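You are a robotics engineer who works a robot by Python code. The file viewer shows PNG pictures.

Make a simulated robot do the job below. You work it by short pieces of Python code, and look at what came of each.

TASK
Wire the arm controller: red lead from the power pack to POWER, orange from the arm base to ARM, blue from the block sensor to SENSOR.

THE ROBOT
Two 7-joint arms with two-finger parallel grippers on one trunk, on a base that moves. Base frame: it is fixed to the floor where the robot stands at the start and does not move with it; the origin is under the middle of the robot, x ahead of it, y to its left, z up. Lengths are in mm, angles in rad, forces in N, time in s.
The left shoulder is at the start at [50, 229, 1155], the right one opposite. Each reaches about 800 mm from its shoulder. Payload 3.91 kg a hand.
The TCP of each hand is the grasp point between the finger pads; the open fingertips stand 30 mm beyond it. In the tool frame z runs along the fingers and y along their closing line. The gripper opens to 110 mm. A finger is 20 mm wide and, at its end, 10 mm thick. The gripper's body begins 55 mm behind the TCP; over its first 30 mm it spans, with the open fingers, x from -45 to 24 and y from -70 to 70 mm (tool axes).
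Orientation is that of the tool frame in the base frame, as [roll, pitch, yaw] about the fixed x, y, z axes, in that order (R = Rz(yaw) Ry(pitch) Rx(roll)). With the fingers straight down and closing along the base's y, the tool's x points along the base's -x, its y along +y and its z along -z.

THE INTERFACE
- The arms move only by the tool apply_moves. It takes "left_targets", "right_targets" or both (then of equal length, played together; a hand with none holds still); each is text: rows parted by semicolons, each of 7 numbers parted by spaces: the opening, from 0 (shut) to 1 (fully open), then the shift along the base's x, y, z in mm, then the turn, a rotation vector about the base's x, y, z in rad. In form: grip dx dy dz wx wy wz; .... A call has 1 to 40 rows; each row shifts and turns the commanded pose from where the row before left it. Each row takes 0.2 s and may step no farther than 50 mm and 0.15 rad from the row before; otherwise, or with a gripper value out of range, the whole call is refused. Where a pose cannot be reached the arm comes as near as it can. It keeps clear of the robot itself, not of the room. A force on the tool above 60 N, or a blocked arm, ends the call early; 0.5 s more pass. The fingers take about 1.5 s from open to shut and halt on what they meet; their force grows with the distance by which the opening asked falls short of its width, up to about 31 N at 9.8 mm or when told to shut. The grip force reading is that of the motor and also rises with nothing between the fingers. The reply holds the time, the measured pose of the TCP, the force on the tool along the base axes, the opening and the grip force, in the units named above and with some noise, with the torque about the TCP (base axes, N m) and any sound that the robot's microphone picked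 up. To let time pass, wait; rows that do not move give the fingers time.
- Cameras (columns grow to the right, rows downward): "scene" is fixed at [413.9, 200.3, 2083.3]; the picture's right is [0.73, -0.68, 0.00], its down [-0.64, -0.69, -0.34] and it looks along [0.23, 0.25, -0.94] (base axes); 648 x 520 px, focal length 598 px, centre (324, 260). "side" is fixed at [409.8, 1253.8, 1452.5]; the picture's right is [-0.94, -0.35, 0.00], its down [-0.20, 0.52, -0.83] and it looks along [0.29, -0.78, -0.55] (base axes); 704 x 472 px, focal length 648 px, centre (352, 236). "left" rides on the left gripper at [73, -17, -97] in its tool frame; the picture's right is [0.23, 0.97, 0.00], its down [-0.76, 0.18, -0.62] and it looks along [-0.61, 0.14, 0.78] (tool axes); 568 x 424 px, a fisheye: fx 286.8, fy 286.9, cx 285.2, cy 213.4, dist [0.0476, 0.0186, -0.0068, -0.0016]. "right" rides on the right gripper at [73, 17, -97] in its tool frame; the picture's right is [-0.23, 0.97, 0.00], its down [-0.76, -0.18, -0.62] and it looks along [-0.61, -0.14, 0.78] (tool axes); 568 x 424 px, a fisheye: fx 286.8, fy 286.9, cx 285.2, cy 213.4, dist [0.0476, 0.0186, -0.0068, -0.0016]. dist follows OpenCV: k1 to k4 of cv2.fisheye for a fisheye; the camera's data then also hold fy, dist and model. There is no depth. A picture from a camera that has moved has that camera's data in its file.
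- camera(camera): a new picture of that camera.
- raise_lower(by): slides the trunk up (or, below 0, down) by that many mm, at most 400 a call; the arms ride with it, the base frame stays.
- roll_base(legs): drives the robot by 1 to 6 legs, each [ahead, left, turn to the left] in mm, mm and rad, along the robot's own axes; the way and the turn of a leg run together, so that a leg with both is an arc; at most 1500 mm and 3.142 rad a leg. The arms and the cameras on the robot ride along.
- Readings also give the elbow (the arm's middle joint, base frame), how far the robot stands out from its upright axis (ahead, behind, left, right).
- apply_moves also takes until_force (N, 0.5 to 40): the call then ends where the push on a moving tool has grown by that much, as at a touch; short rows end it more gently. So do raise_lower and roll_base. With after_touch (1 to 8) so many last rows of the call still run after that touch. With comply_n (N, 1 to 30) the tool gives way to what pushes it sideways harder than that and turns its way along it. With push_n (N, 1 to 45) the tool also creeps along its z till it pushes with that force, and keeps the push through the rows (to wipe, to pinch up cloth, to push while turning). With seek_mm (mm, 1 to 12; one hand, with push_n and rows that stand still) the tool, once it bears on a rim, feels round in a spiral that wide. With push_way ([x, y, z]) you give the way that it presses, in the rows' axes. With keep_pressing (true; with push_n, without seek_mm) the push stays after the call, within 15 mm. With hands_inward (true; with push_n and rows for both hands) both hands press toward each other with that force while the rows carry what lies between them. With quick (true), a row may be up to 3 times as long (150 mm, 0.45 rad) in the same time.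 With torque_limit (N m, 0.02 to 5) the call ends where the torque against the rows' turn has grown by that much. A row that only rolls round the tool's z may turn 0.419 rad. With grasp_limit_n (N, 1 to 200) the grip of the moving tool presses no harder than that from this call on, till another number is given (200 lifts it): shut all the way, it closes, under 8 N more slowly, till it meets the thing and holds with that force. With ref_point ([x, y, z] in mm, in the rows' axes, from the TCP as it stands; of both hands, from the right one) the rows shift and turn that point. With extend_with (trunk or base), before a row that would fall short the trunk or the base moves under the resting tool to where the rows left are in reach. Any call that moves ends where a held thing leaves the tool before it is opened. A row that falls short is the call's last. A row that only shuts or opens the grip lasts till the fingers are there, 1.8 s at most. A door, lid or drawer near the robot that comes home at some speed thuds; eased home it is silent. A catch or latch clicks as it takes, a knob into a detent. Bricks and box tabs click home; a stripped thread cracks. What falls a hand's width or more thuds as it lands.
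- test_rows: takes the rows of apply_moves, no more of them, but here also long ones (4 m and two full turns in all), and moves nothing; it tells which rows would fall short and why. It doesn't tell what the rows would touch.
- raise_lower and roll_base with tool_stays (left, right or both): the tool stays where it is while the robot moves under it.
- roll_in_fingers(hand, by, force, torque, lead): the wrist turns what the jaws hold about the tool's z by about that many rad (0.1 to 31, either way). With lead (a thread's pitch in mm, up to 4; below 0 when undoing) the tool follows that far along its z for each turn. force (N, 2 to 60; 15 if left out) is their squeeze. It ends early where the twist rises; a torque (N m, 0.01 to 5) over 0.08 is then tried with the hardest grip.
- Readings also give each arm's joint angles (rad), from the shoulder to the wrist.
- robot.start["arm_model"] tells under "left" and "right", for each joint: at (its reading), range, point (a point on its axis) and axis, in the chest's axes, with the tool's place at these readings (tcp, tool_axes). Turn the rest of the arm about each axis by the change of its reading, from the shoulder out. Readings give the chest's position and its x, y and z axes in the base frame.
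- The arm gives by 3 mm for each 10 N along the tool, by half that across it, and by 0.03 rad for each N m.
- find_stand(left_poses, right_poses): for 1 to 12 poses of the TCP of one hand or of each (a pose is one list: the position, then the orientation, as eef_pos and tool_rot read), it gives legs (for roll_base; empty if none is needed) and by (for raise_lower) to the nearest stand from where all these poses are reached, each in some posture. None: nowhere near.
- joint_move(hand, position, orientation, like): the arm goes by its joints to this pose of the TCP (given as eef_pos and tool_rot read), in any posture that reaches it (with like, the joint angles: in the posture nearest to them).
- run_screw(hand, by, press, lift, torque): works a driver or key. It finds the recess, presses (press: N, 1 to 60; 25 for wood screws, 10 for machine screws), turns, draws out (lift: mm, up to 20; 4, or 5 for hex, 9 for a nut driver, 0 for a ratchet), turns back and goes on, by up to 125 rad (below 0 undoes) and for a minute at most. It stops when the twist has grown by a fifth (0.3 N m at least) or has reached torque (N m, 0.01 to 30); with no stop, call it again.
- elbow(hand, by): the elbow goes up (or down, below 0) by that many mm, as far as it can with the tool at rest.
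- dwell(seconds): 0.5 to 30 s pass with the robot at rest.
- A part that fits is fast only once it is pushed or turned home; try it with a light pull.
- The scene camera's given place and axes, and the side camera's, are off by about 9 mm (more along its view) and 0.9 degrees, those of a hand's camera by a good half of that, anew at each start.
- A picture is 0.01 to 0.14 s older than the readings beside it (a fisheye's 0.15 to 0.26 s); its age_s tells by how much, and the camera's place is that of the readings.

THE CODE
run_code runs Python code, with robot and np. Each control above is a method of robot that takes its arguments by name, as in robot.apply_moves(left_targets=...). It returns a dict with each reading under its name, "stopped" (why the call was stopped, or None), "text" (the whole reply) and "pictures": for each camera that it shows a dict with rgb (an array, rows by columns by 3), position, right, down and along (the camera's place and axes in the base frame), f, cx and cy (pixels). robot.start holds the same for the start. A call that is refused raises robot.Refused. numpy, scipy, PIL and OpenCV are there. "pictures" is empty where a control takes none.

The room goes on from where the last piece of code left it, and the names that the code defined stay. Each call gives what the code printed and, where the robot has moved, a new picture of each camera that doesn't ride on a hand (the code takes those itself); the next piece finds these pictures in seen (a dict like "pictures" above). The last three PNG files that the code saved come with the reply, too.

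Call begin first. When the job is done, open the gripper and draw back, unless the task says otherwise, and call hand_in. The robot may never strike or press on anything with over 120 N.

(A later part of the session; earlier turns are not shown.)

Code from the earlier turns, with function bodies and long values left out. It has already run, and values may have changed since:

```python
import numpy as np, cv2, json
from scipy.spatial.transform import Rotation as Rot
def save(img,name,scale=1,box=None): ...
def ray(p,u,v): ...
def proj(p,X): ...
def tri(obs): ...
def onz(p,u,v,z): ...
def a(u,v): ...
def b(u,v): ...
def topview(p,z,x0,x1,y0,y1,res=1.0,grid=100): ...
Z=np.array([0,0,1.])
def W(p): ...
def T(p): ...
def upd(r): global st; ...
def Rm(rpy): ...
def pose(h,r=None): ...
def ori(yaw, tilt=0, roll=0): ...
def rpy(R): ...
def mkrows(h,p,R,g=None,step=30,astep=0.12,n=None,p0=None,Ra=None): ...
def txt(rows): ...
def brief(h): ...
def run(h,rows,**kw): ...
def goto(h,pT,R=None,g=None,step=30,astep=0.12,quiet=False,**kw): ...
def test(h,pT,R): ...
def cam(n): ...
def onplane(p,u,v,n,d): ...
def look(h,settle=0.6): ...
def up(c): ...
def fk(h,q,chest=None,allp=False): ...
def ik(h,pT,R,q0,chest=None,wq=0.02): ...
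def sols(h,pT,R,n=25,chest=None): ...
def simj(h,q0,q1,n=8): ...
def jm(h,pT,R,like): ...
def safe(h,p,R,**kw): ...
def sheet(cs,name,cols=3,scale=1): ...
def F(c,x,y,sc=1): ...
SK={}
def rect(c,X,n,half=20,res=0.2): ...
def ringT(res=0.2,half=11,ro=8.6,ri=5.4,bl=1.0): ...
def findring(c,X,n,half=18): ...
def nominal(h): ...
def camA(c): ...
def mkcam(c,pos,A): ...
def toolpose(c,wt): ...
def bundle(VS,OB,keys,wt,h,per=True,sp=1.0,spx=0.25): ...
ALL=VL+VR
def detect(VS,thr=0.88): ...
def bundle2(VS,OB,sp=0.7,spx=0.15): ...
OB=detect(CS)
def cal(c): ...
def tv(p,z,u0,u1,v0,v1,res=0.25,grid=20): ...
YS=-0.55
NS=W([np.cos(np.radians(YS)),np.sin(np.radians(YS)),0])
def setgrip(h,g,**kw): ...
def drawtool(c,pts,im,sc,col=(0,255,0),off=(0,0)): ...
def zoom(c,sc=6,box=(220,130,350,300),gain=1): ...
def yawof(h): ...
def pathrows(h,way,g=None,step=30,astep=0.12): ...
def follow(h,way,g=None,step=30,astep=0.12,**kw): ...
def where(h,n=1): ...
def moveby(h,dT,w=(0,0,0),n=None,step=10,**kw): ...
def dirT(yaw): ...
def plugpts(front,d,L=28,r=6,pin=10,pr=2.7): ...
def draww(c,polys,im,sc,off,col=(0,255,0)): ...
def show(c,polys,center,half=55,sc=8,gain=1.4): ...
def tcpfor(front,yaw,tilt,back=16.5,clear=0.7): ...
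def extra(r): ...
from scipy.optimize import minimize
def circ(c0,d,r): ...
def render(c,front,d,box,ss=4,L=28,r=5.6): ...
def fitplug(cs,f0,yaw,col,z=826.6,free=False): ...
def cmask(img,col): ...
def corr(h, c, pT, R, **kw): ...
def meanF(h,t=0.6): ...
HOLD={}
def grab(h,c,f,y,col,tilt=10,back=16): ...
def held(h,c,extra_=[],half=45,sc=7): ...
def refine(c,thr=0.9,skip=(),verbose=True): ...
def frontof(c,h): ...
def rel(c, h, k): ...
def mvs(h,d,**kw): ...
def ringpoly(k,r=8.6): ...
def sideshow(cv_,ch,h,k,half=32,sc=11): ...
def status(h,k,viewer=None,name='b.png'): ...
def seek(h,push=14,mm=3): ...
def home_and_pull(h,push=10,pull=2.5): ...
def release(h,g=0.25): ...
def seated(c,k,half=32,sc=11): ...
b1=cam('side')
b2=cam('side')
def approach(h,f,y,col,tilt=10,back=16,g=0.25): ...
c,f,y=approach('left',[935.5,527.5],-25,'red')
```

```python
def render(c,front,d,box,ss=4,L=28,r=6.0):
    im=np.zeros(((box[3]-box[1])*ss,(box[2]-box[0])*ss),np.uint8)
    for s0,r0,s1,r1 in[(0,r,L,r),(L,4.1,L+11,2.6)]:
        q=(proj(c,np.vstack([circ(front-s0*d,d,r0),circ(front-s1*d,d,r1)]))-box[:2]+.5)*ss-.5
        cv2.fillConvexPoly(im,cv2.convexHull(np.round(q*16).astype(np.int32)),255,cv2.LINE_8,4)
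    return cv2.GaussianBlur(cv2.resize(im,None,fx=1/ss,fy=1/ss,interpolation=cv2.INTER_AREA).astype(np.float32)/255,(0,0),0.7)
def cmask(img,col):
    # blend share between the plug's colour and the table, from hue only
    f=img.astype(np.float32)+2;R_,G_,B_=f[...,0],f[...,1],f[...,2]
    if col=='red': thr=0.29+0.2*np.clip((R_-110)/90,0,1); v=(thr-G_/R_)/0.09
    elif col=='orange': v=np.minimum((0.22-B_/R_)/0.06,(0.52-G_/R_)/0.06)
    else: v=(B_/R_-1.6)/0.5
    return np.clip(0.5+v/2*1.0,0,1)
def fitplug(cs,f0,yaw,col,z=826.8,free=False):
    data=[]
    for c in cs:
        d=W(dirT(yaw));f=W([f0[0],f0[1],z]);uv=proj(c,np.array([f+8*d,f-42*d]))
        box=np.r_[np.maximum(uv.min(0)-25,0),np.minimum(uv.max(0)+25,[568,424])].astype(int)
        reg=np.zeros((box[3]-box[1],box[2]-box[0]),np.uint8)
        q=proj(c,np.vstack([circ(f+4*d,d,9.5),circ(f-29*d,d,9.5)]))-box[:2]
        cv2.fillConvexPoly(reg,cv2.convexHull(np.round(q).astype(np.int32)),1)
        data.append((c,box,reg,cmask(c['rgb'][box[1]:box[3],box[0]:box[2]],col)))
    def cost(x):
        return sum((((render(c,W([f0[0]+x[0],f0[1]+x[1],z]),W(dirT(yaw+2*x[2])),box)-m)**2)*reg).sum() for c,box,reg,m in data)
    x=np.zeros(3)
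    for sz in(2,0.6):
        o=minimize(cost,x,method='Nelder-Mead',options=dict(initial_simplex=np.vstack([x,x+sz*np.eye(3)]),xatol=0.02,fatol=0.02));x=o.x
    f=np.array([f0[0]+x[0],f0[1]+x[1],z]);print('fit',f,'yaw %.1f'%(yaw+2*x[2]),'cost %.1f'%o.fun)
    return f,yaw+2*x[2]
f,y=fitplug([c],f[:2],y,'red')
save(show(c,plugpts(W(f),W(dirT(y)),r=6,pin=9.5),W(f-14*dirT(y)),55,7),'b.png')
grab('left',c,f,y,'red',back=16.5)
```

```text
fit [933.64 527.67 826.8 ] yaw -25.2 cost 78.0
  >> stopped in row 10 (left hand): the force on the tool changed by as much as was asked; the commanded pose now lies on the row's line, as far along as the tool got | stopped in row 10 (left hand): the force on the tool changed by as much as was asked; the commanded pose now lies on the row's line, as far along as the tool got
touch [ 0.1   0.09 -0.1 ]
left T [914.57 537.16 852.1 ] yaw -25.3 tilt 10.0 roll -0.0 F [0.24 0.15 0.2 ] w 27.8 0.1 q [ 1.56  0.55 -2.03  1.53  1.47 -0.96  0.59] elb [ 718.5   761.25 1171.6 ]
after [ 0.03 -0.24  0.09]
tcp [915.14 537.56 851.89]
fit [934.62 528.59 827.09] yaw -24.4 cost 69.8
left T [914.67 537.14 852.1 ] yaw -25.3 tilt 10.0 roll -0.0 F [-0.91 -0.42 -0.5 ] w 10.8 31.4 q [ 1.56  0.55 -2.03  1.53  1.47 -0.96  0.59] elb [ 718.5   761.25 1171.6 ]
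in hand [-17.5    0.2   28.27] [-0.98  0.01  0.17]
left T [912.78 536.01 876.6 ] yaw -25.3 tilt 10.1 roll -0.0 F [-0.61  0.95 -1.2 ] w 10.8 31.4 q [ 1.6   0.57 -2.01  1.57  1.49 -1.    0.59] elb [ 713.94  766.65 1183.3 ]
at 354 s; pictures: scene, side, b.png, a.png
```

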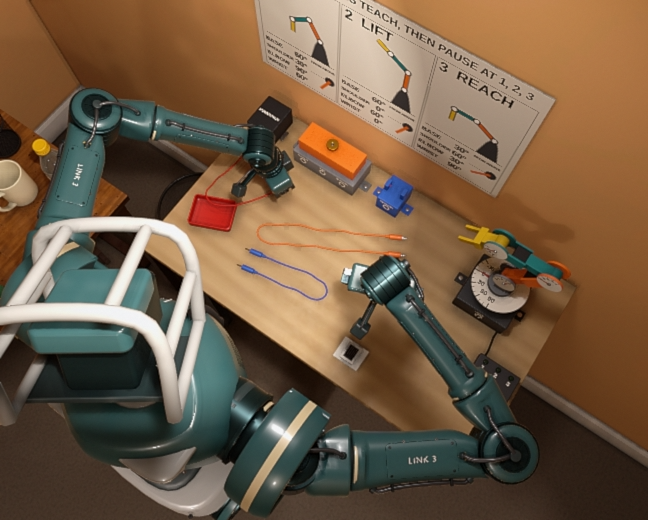

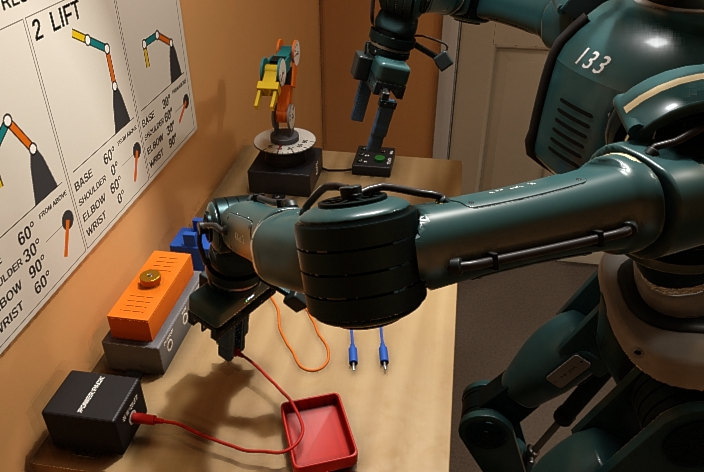

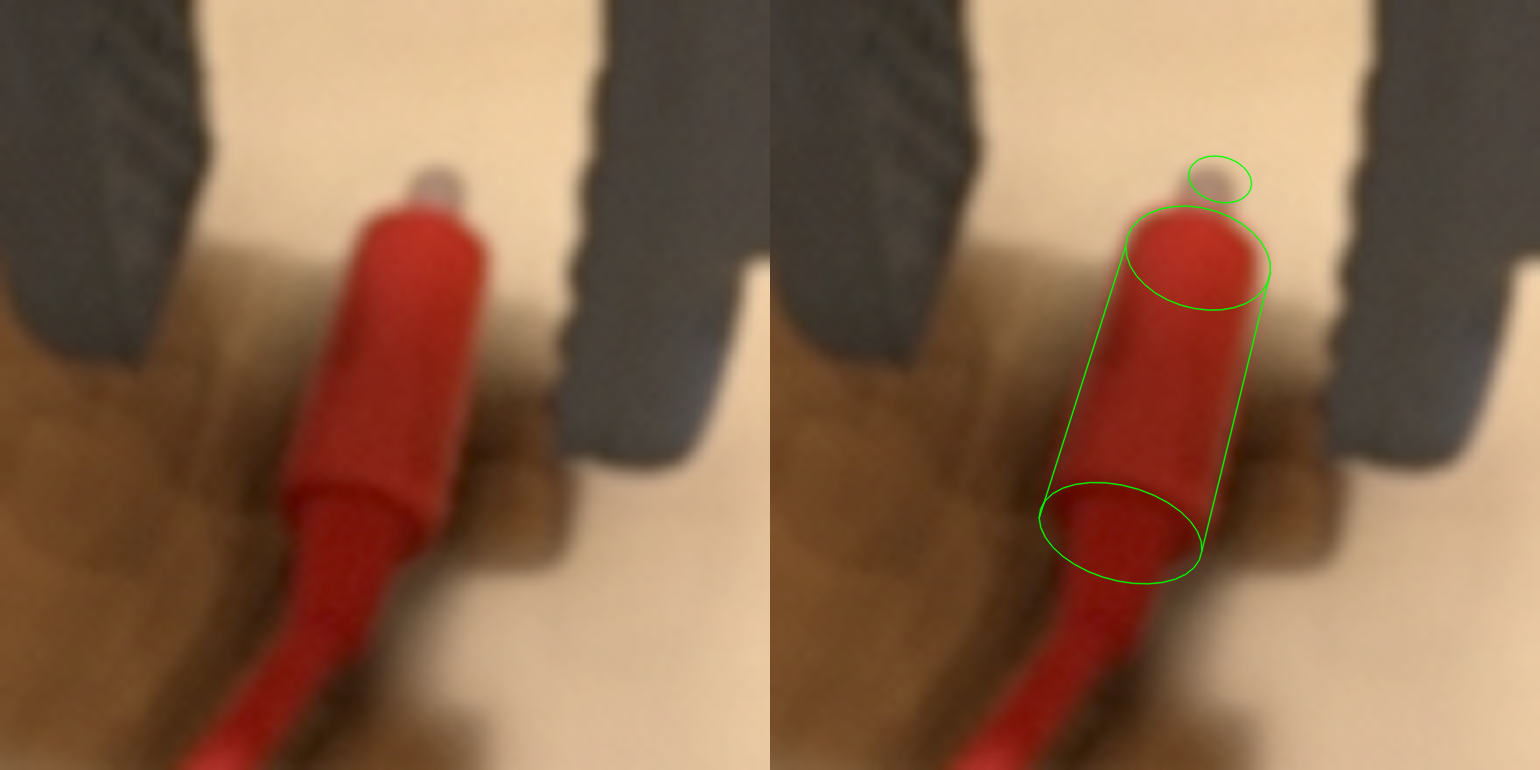

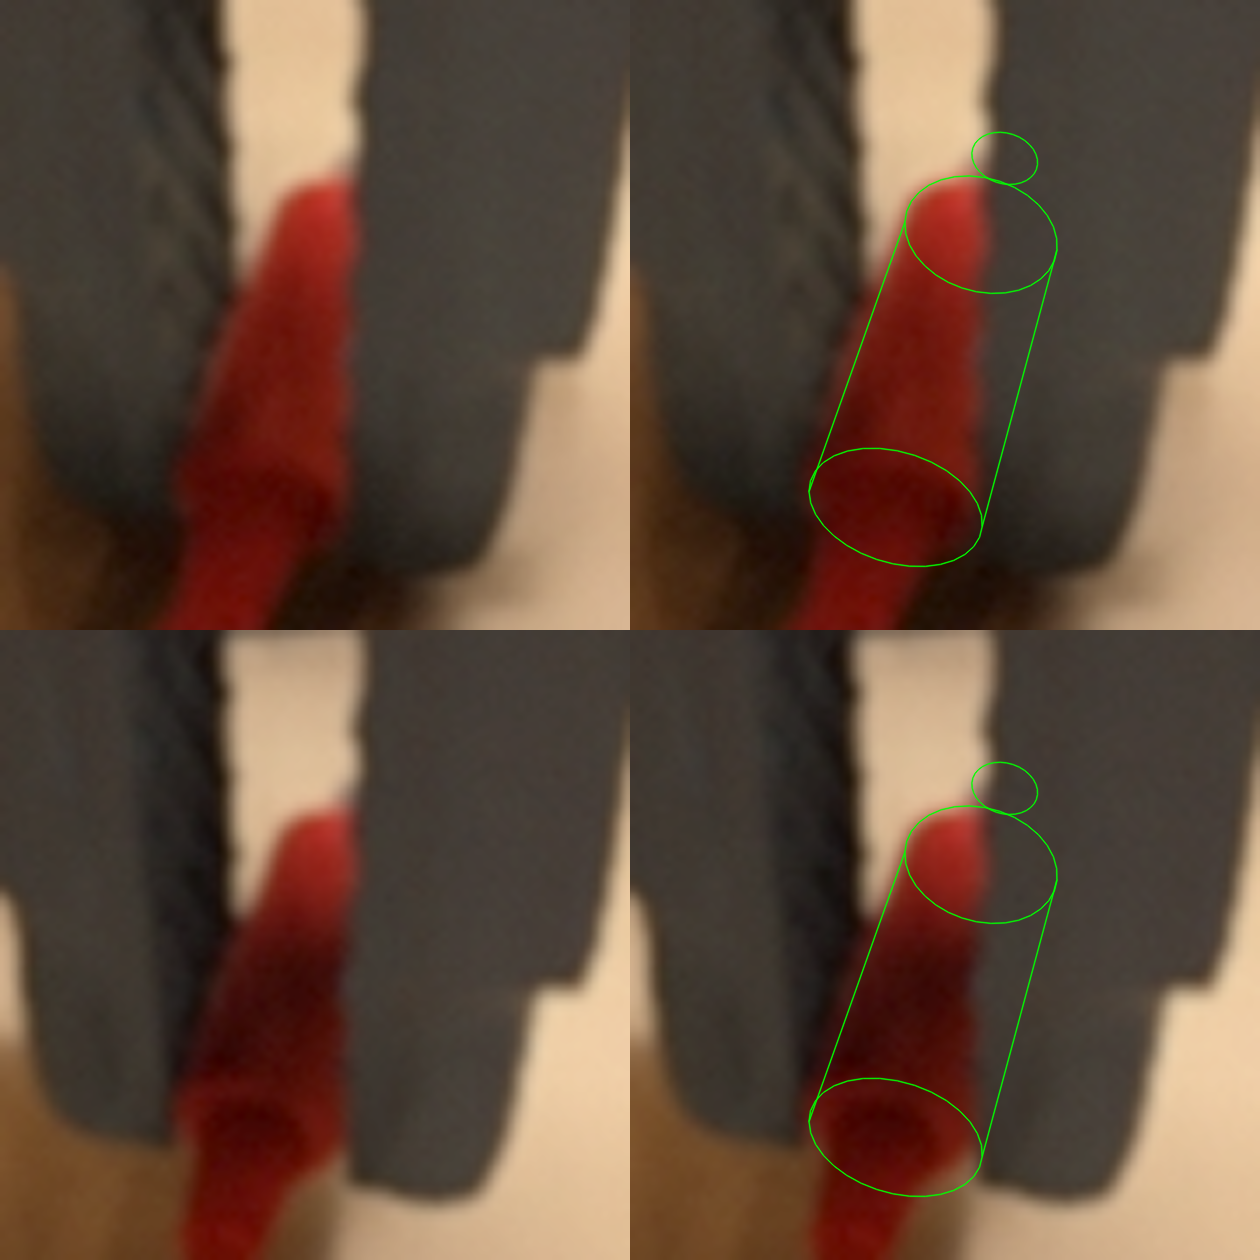

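```python
def align(h,k,tilt=10,stand=-15,off=(0,0.5)):
    R=ori(YS,tilt);tgt=SK[k]+NS*(stand-10)+off[0]*np.cross(Z,NS)+off[1]*Z
    goto(h,T(tgt-R@HOLD[h]['front']),R,step=8,astep=0.06,until_force=4)
    for it in range(3):
        c=refine(where(h),skip=(k,));e=rel(c,h,k);print(e)
        d=np.array([stand,*off])-e
        if np.abs(d[1:]).max()<0.35 and abs(d[0])<1.5:break
        w=Rot.from_matrix(R@c['tR'].T).as_rotvec()
        mvs(h,d,step=4,until_force=4)
    brief(h);save(up(c),'a.png',2);return c
c=align('left','POWER')
```

```text
left T [957.96 536.2  873.2 ] yaw -0.5 tilt 9.6 roll -0.0 F [0.39 0.84 0.6 ] w 10.8 30.7 q [ 1.56  0.46 -1.98  1.33  1.52 -1.06  0.92] elb [ 733.77  733.67 1177.5 ]
rings [('ARM', 0.97), ('SENSOR', 0.96)] shift [ 0.73 -0.18 -0.18] [ 0.06 -0.    0.12] res [-0.07 -0.01  0.07  0.02]
[-23.68  -0.07   0.31]
rings [('ARM', 0.97), ('SENSOR', 0.96)] shift [ 0.78 -0.61 -0.13] [ 0.28  0.04 -0.09] res [-0.11  0.1   0.1  -0.1 ]
[-14.59   0.5    0.03]
rings [('ARM', 0.97), ('SENSOR', 0.97)] shift [-0.1  -0.55 -0.32] [ 0.02  0.02 -0.01] res [-0.04 -0.01  0.03  0.  ]
[-15.44   0.1    1.12]
left T [966.76 535.71 873.4 ] yaw -0.7 tilt 9.7 roll -0.1 F [-0.2   0.04 -0.8 ] w 10.8 30.9 q [ 1.55  0.44 -1.97  1.29  1.53 -1.06  0.88] elb [ 734.58  726.12 1173.7 ]
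at 360 s; pictures: scene, side, a.png
```

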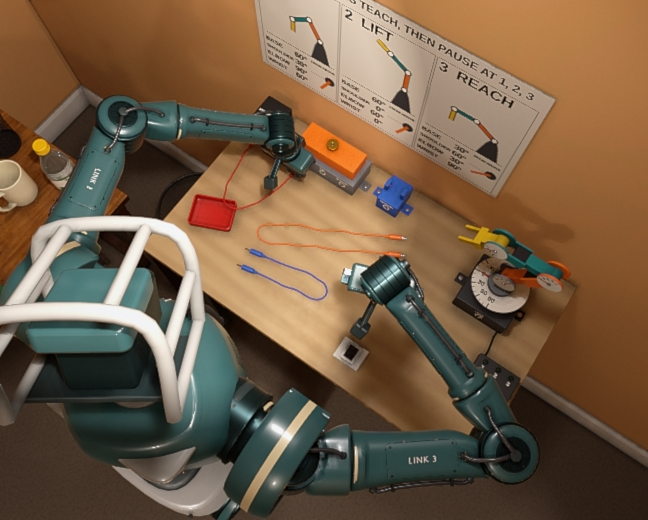

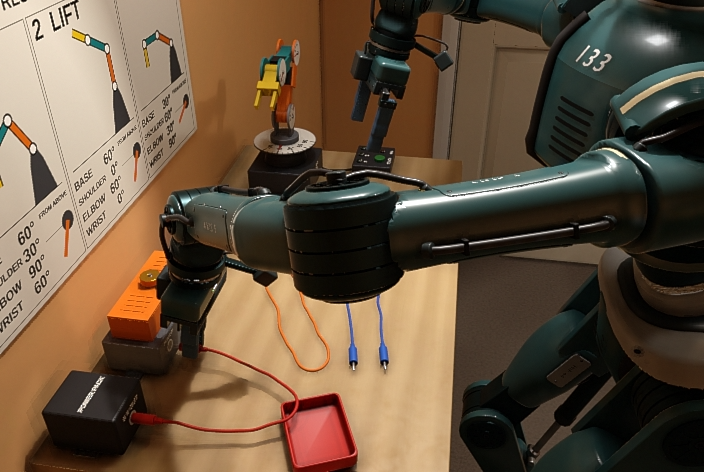

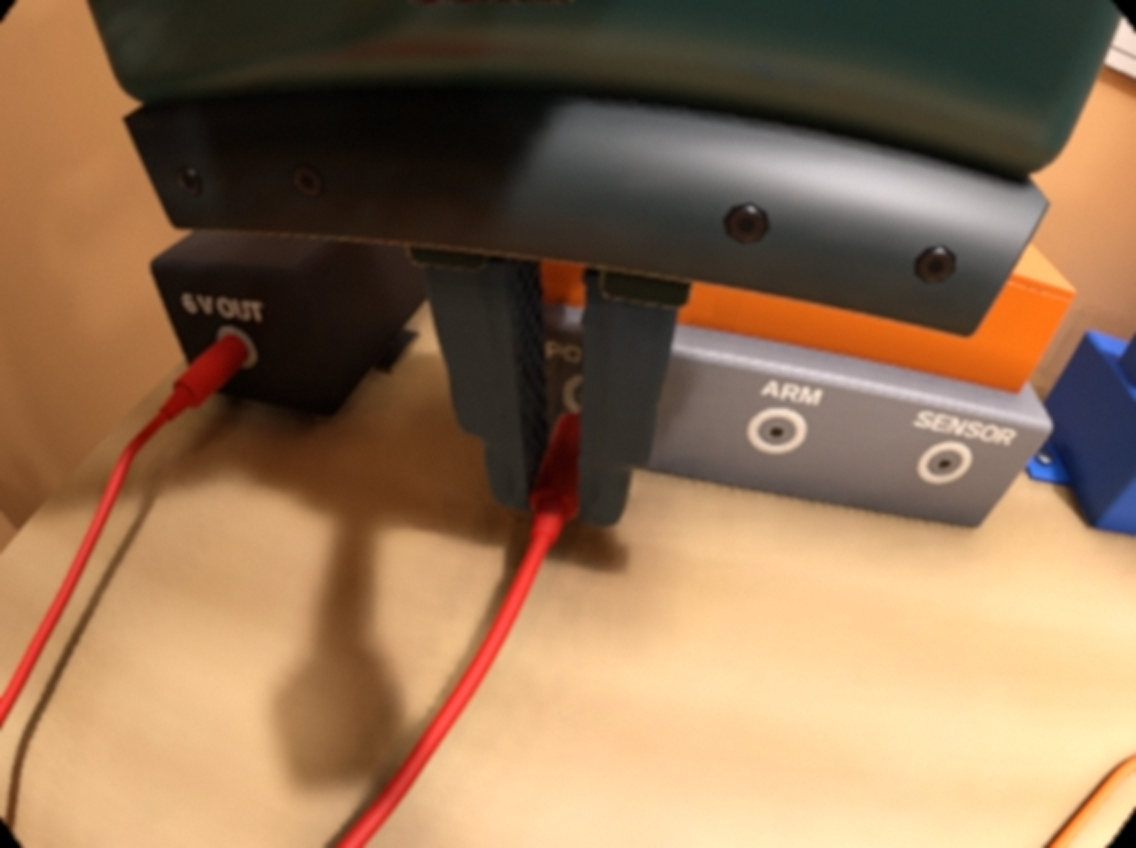

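```python
mvs('left',[11,0,0],n=18,until_force=4)
ch,e,F_=status('left','POWER')
r=seek('left')
ch,e,F_=status('left','POWER')
save(held('left',ch),'a.png')
```

```text
>> stopped in row 16 (left hand): the force on the tool changed by as much as was asked; the commanded pose now lies on the row's line, as far along as the tool got | stopped in row 16 (left hand): the force on the tool changed by as much as was asked; the commanded pose now lies on the row's line, as far along as the tool got
rings [('ARM', 0.97), ('SENSOR', 0.97)] shift [-0.06 -0.17 -0.34] [0.04 0.02 0.01] res [-0.02 -0.01  0.02  0.  ]
F [-0.48 -0.18 -0.2 ] rel [-7.4  -0.44  0.1 ] torque [-0.03  0.02  0.05] w 10.8
  >> stopped in row 2 (left hand): it sank and bears again, or is held from two sides; the commanded pose is now the measured one | the left tool went since the first touch: [7.6, 1.6, 1.9] | heard: snap | stopped in row 2 (left hand): it sank and bears again, or is held from two sides; the commanded pose is now the measured one
left T [984.03 536.04 874.7 ] yaw -0.7 tilt 5.0 roll 0.0 F [-4.31  0.43  1.2 ] w 10.8 31.3 q [ 1.51  0.36 -1.92  1.09  1.64 -1.16  0.72] elb [ 738.   704.7 1164.6]
rings [('ARM', 0.97), ('SENSOR', 0.97)] shift [-0.21 -0.73  0.37] [ 0.12  0.02 -0.28] res [-0.02  0.1  -0.   -0.11]
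F [-4.28  0.91  1.88] rel [-0.73 -0.59  0.57] torque [ 0.03 -0.02  0.08] w 10.8
at 370 s; pictures: scene, side, a.png
```

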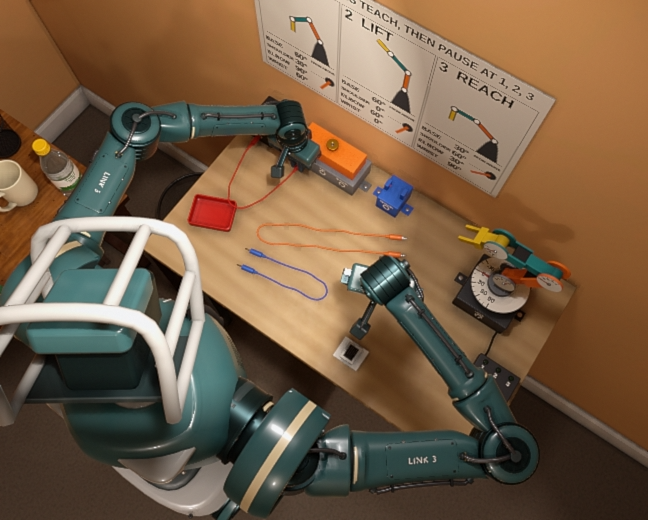

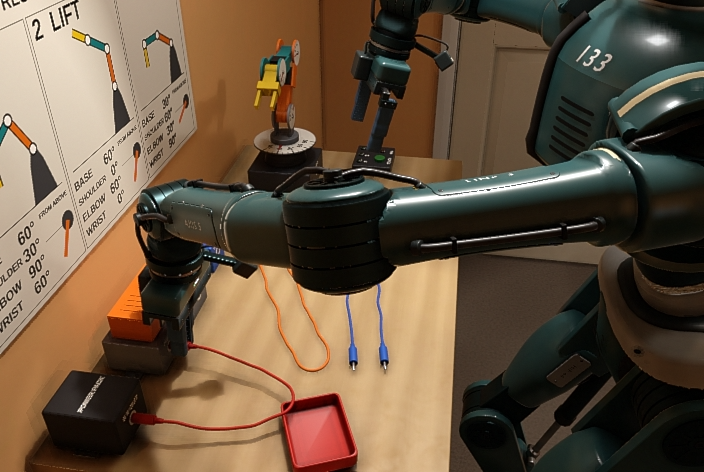

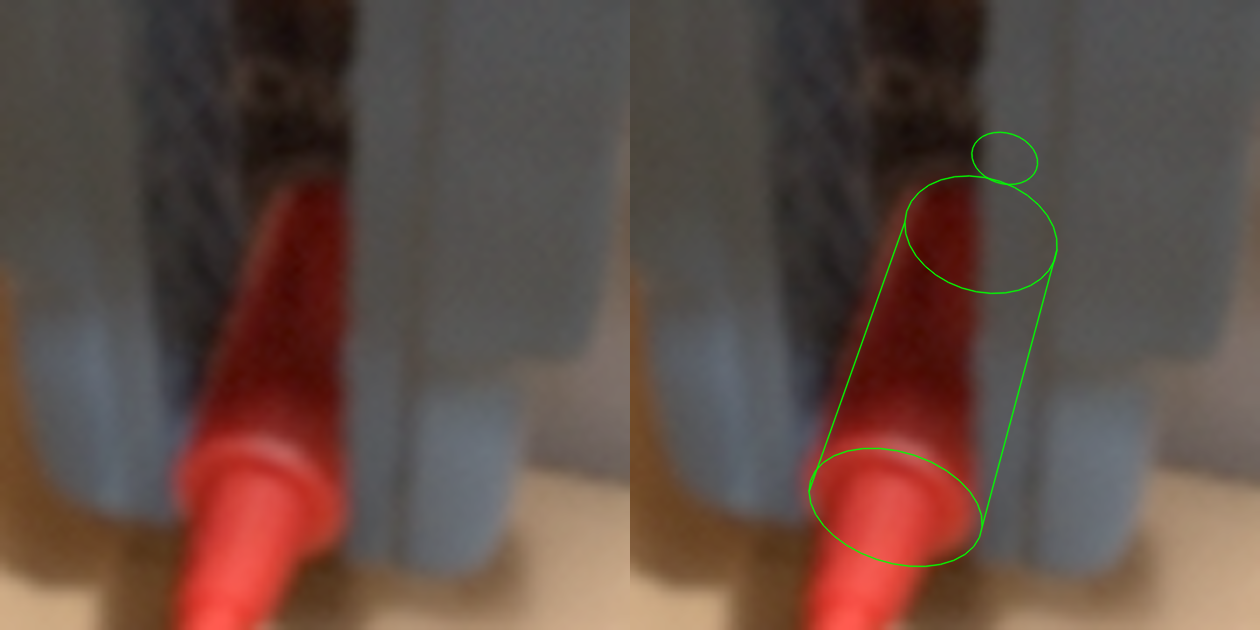

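```python
home_and_pull('left',push=9)
release('left')
cl=refine(where('left'));save(seated(cl,'POWER'),'a.png');save(up(cl),'b.png',2)
```

```text
push [-6.04  0.15  2.33] [ 0.1  -0.02  0.1 ]
push [-7.91  1.65  2.93] [ 0.1  -0.02  0.1 ]
push [-9.84  0.67  2.82] [ 0.2  -0.04  0.1 ]
back [-6.25  0.15  1.68] [ 0.1  -0.02  0.1 ]
back [-4.46  1.09  2.  ] [0. 0. 0.]
back [-0.96  0.66  1.9 ] [-0.1   0.02 -0.1 ]
back [ 2.38 -0.81  1.45] [-0.2   0.04 -0.2 ]
back [ 2.61 -0.56  1.2 ] [-0.2   0.04 -0.2 ]
rest [ 3.08 -0.33  1.17] [-0.2   0.04 -0.2 ]
[2.25 0.42 0.72]
left T [952.87 536.79 930.7 ] yaw -0.7 tilt 5.0 roll -0.0 F [-0.27  0.16 -0.2 ] w 27.5 0.1 q [ 1.66  0.48 -1.92  1.35  1.65 -1.23  0.85] elb [ 727.27  740.   1203.1 ]
rings [('ARM', 0.96), ('SENSOR', 0.95), ('sen', 0.93)] shift [-0.06  0.23 -0.39] [0.04 0.03 0.04] res [-0.05  0.05  0.07 -0.1  -0.01  0.04]
at 387 s; pictures: scene, side, a.png, b.png
```

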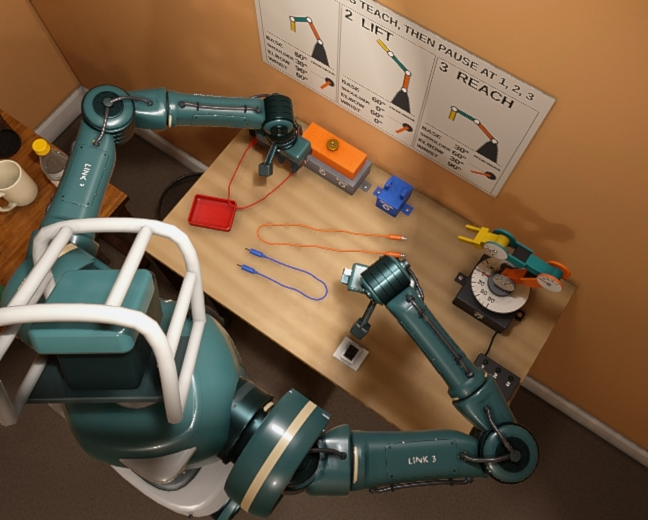

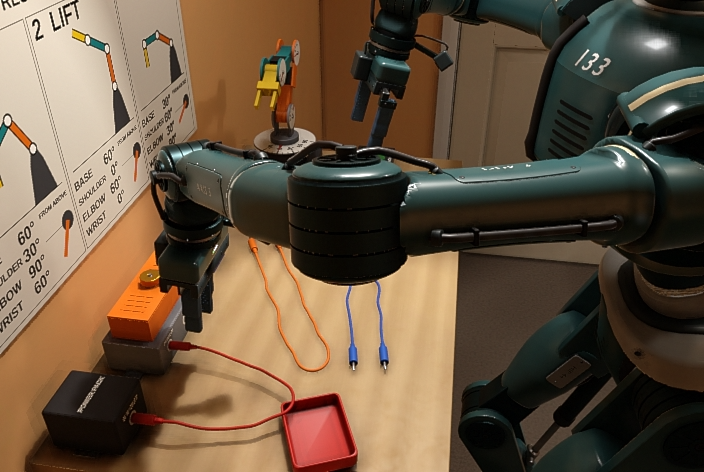

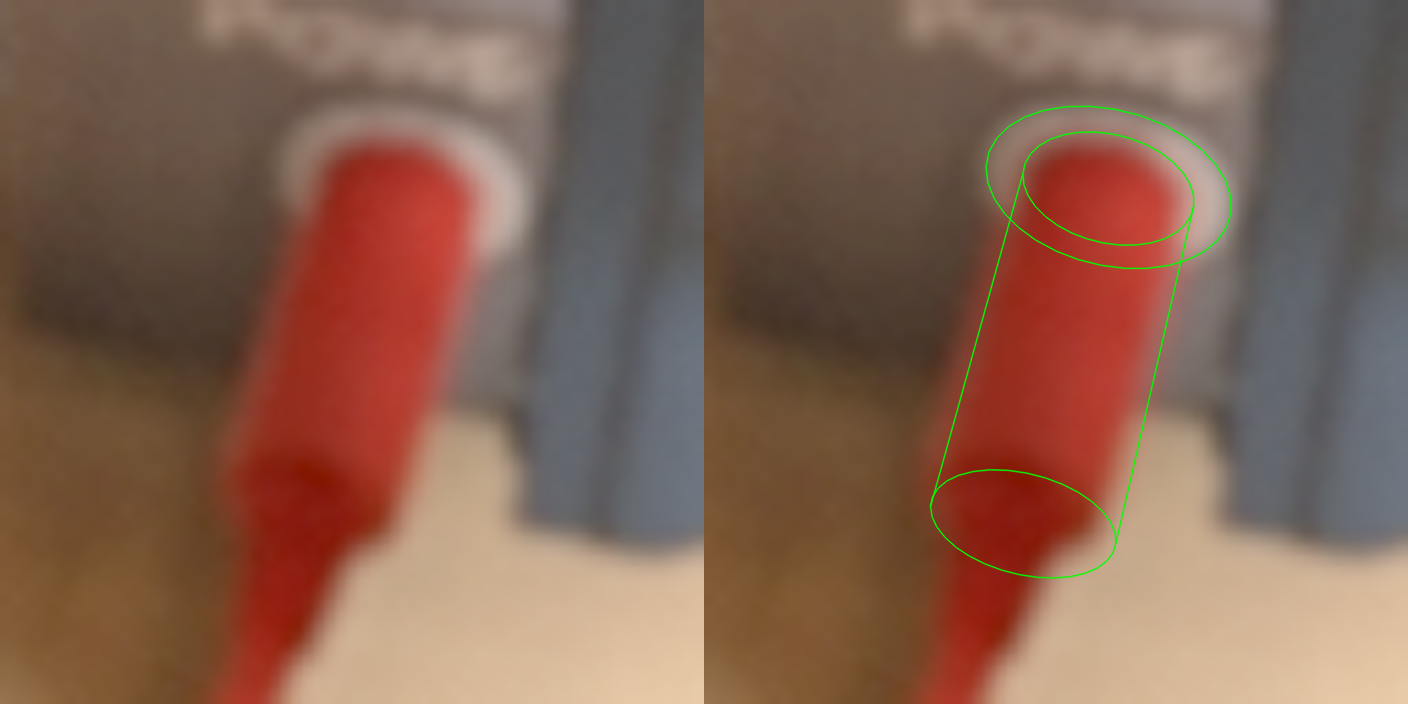

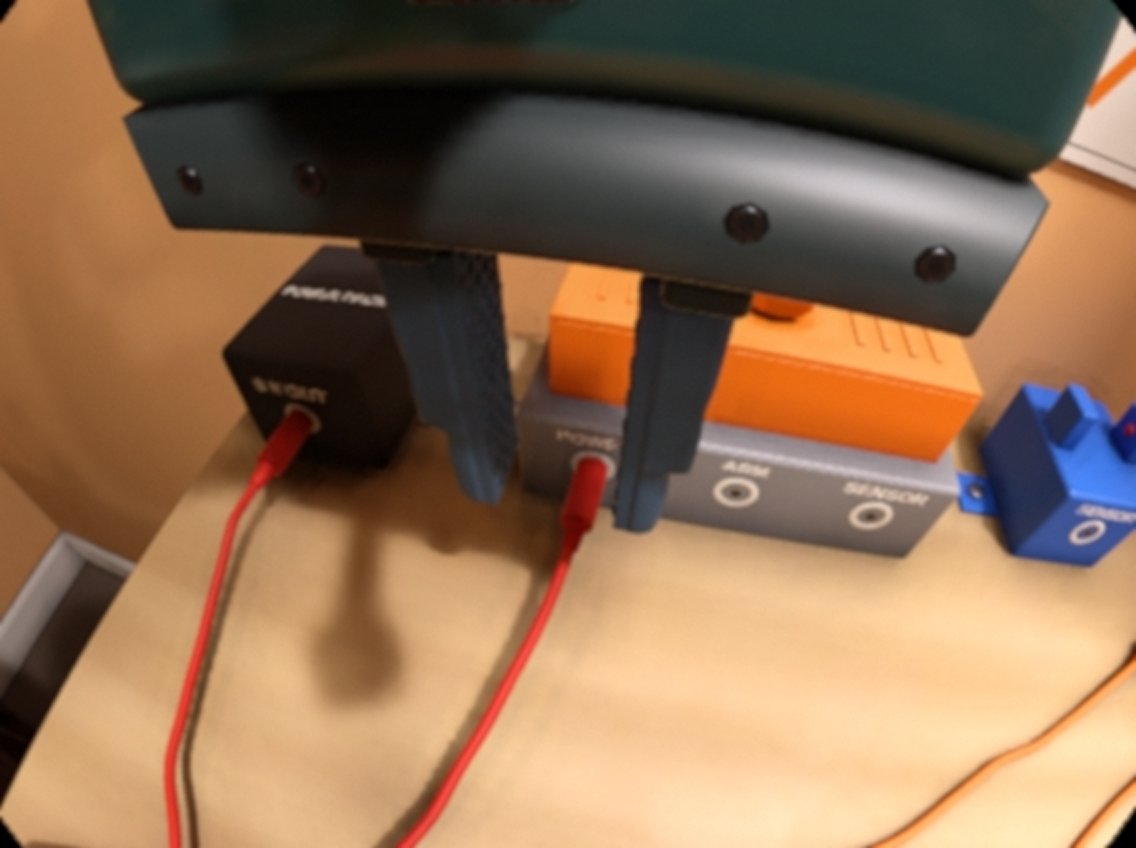

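```python
follow('left',[([860,600,1000],ori(0,10))])
VB=[]
setgrip('right',0.8)
for p,o in [([830,120,940],(-30,15)),([825,20,910],(0,20)),([820,-20,920],(20,20)),([835,70,905],(-25,25)),([800,12,960],(0,5))]:
    if safe('right',p,ori(*o),step=20,until_force=6): VB.append(look('right'))
sheet(VB,'a.png')
OB0=[o for o in OB if not(o[0]==19)]
OB1=[(len(ALL)+i,k,uv) for i,k,uv in detect([cal(c) for c in VB]) if k in('bus','sen','SENSOR','ARM')]
print([(i,k) for i,k,uv in OB1])
SK_old={k:v.copy() for k,v in SK.items()}
x,CS2=bundle2(ALL+VB,OB0+OB1)
```

```text
left T [859.69 598.55 999.9 ] yaw -0.4 tilt 10.0 roll 0.1 F [-0.13  0.34 -0.2 ] w 27.5 0.0 q [ 1.87  0.87 -1.94  1.93  1.55 -1.29  1.03] elb [ 652.34  835.75 1240.4 ]
right T [831.   120.39 938.3 ] yaw -29.8 tilt 15.1 roll -0.4 F [-0.22 -0.06 -1.1 ] w 87.7 0.0 q [ 1.22  1.02 -1.36  2.06  1.1  -1.57  1.54] elb [ 613.33 -100.21 1123.  ]
right T [825.45  21.2  911.8 ] yaw 0.1 tilt 19.8 roll 0.2 F [ 0.07 -0.63 -0.4 ] w 87.7 0.1 q [ 1.13  1.38 -1.41  2.03  1.15 -1.1   0.74] elb [ 518.69 -147.03 1152.3 ]
right T [822.03 -20.32 919.  ] yaw 20.0 tilt 20.3 roll 0.5 F [-0.21  0.45  0.6 ] w 87.7 0.1 q [ 1.13  1.49 -1.38  1.93  1.42 -0.99  0.11] elb [ 485.81 -151.84 1167.4 ]
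right T [833.43  69.1  905.3 ] yaw -24.9 tilt 24.6 roll -0.2 F [-0.06 -0.29 -0.5 ] w 87.7 0.1 q [ 1.09  1.18 -1.4   2.1   0.85 -1.37  1.44] elb [ 567.05 -123.29 1125.7 ]
right T [800.93  12.01 960.  ] yaw -0.1 tilt 5.2 roll -0.1 F [-0.2   0.04 -0.1 ] w 87.7 0.1 q [ 1.22  1.36 -1.29  1.98  1.42 -1.47  0.62] elb [ 527.59 -142.32 1159.4 ]
[(22, 'bus'), (23, 'sen'), (23, 'bus'), (24, 'bus'), (25, 'bus'), (26, 'sen'), (26, 'bus')]
cost 23.7 69 rms px 0.044 
mount [ 2.34 -0.62  2.29 -2.56  4.34  0.01 -4.84  1.72  3.23 -1.04 -1.14 -7.98] 
sd [0.67 0.7  0.92 1.69 1.38 1.49 0.74 0.81 0.94 1.87 1.96 1.48]
 per view rms [0.46 0.36 0.4  0.21 0.06 0.14]
   pp [1000.18  660.82  848.7 ] [0.66 0.84 1.02] 7
   POWER [1004.08  535.95  848.47] [0.61 0.6  0.94] 15
   ARM [1003.64  480.95  848.36] [0.59 0.57 0.92] 12
   SENSOR [1003.09  426.06  848.28] [0.58 0.56 0.91] 12
   sen [1011.92  311.15  848.29] [0.59 0.61 0.94] 16
   bus [906.79  12.04 848.42] [0.66 0.72 1.11] 7
at 413 s; pictures: scene, side, a.png
```

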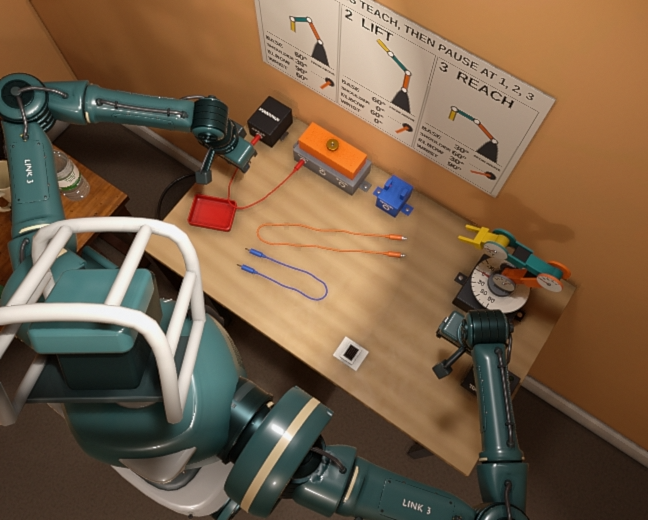

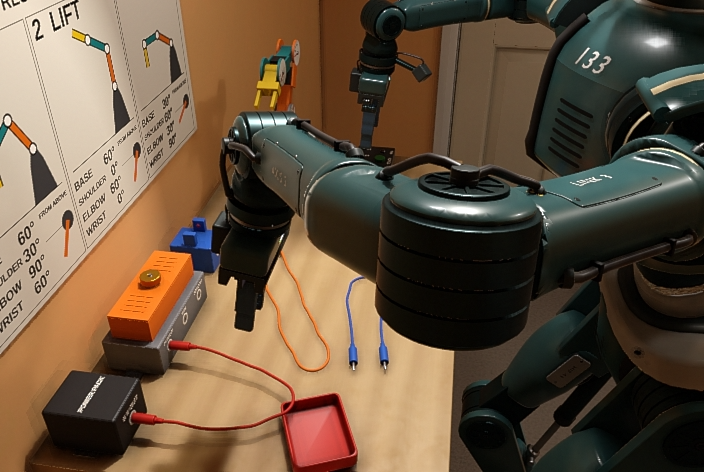

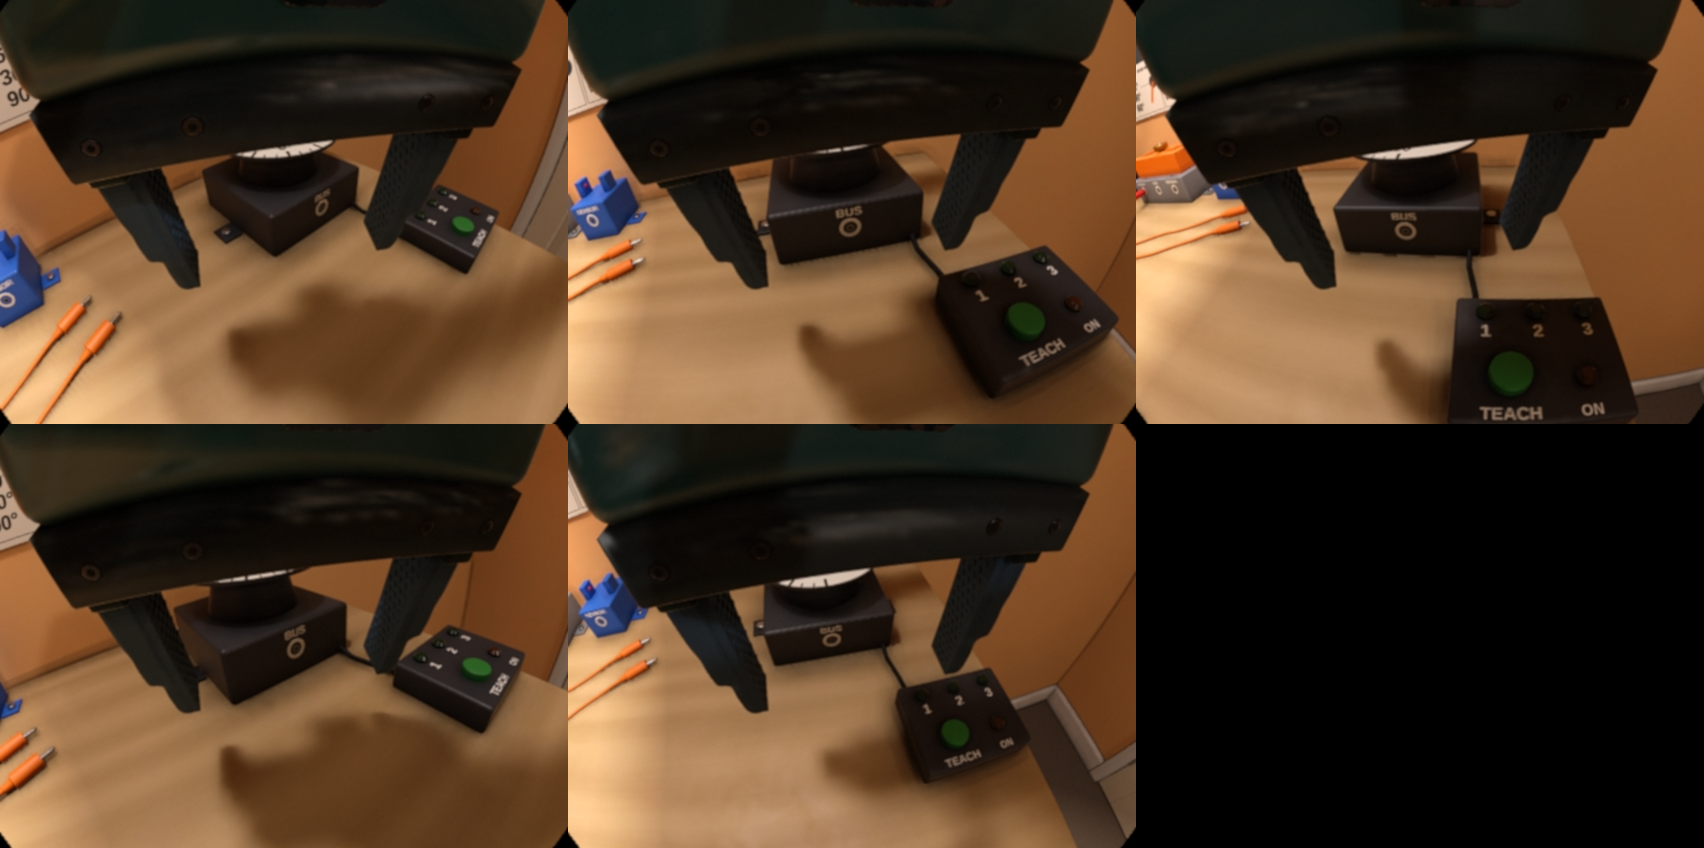

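```python
CAL={'left':x[:6],'right':x[6:12]}
follow('right',[([820,160,950],ori(-40,10)),([890,255,920],ori(-62,10))],g=0.25,step=20,until_force=6)
c=where('right');save(tv(c,826.8,890,1000,190,300,0.15,10),'b.png')
f,y=fitplug([c],[938,224],-62,'orange')
save(show(c,plugpts(W(f),W(dirT(y)),r=6,pin=14,pr=1.75),W(f-14*dirT(y)),45,8),'a.png')
```

```text
right T [889.91 255.45 919.9 ] yaw -61.8 tilt 9.8 roll -0.1 F [ 0.01  0.51 -0.4 ] w 27.0 0.1 q [ 1.27  0.49 -1.4   1.6   1.17 -1.7   2.15] elb [ 716.98   25.5  1100.9 ]
fit [936.84 231.06 826.8 ] yaw -57.2 cost 96.1
at 425 s; pictures: scene, side, b.png, a.png
```

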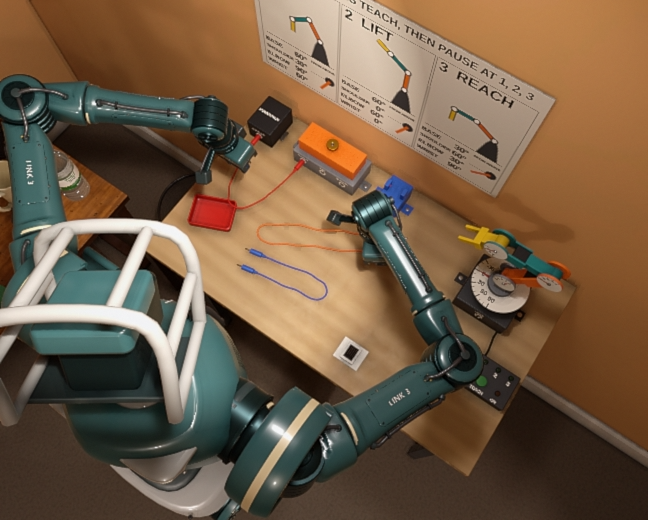

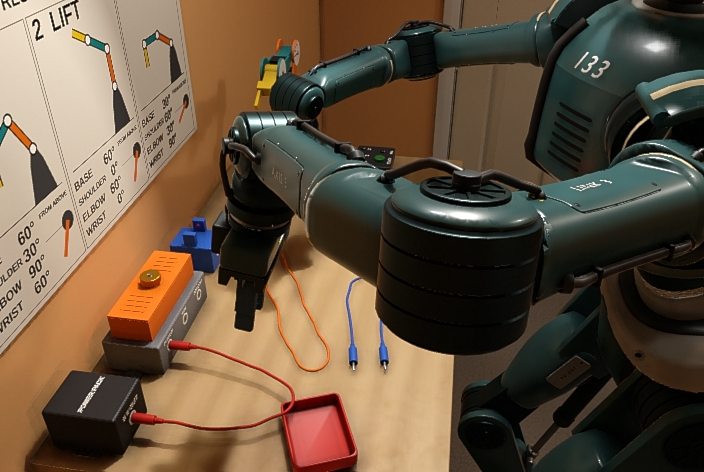

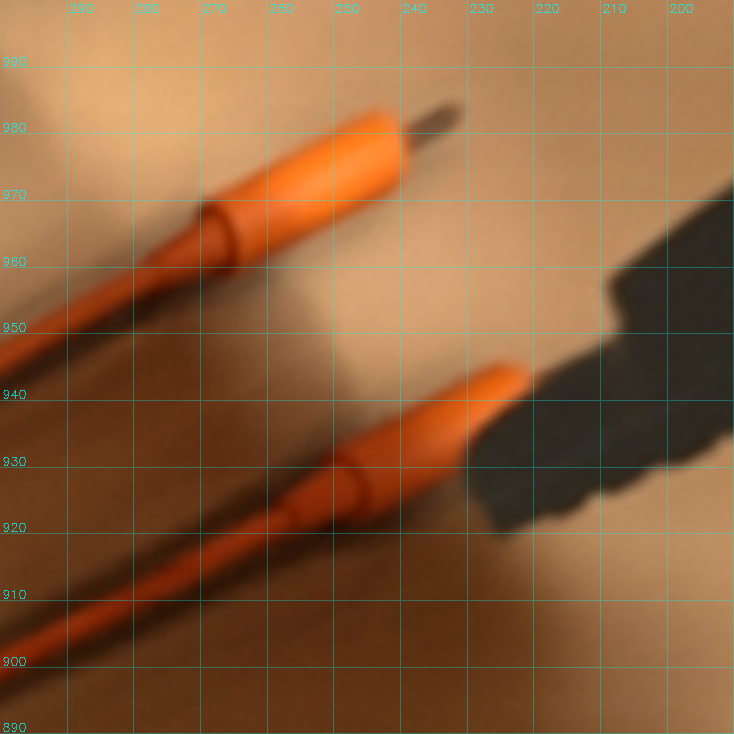

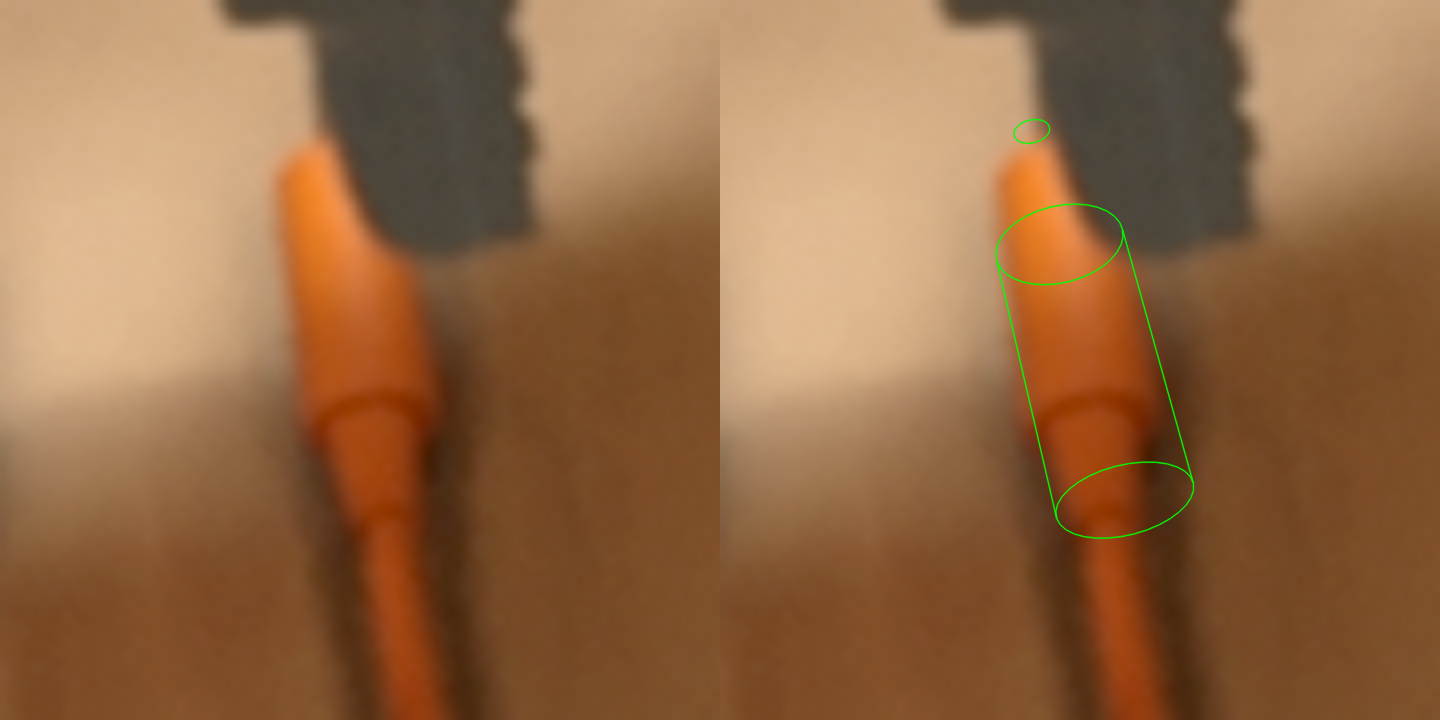

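```python
f=np.array([938.5,225,826.8]);y=-62
corr('right',c,tcpfor(f,y,10,16.5)+[0,0,16],ori(y,10),until_force=4)
c=where('right');brief('right')
save(show(c,plugpts(W(f),W(dirT(y)),r=6,pin=14,pr=1.75),W(f-14*dirT(y)),55,7),'a.png')
im=up(c)[190:310,240:345].astype(np.float32)+2
def vis(v,lo,hi):return cv2.resize(np.clip((v-lo)/(hi-lo)*255,0,255).astype(np.uint8),None,fx=5,fy=5,interpolation=cv2.INTER_NEAREST)
save(np.hstack([vis(im[...,1]/im[...,0],.2,.8),vis(im[...,2]/im[...,0],0,.5),vis(im[...,0]-1.6*im[...,1],-40,80)]),'b.png')
for r_ in (35,55,70): print(im[r_,30:75:3].astype(int).T-2)
```

```text
right T [927.33 244.94 867.9 ] yaw -62.3 tilt 10.2 roll 0.0 F [0.4  0.42 0.3 ] w 27.0 0.1 q [ 1.22  0.43 -1.43  1.37  1.1  -1.58  2.03] elb [ 720.75   43.3  1081.8 ]
[[113 114 114 108 106 107 110 110 110 110 109 108 105 100  34]
 [ 80  80  82  75  74  74  75  76  74  74  73  71  70  67  21]
 [ 52  54  55  50  49  48  48  48  47  46  44  42  40  40  11]]
[[ 99 103 101 100 105 102 102  71  47  57  63  73  69  68  57]
 [ 41  27  26  27  29  27  30  26  24  29  32  39  38  38  30]
 [ 19   3   2   2   3   2   6   7   8  10  10  16  15  15  12]]
[[ 27  86 110 108 107 102  96  80  77  38  31  41  50  55  43]
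 [  8  29  30  28  28  27  25  18  21  11  13  18  22  27  19]
 [  0   8   3   2   2   3   3   0   4   1   4   4   6   9   5]]
at 429 s; pictures: scene, side, a.png, b.png
```

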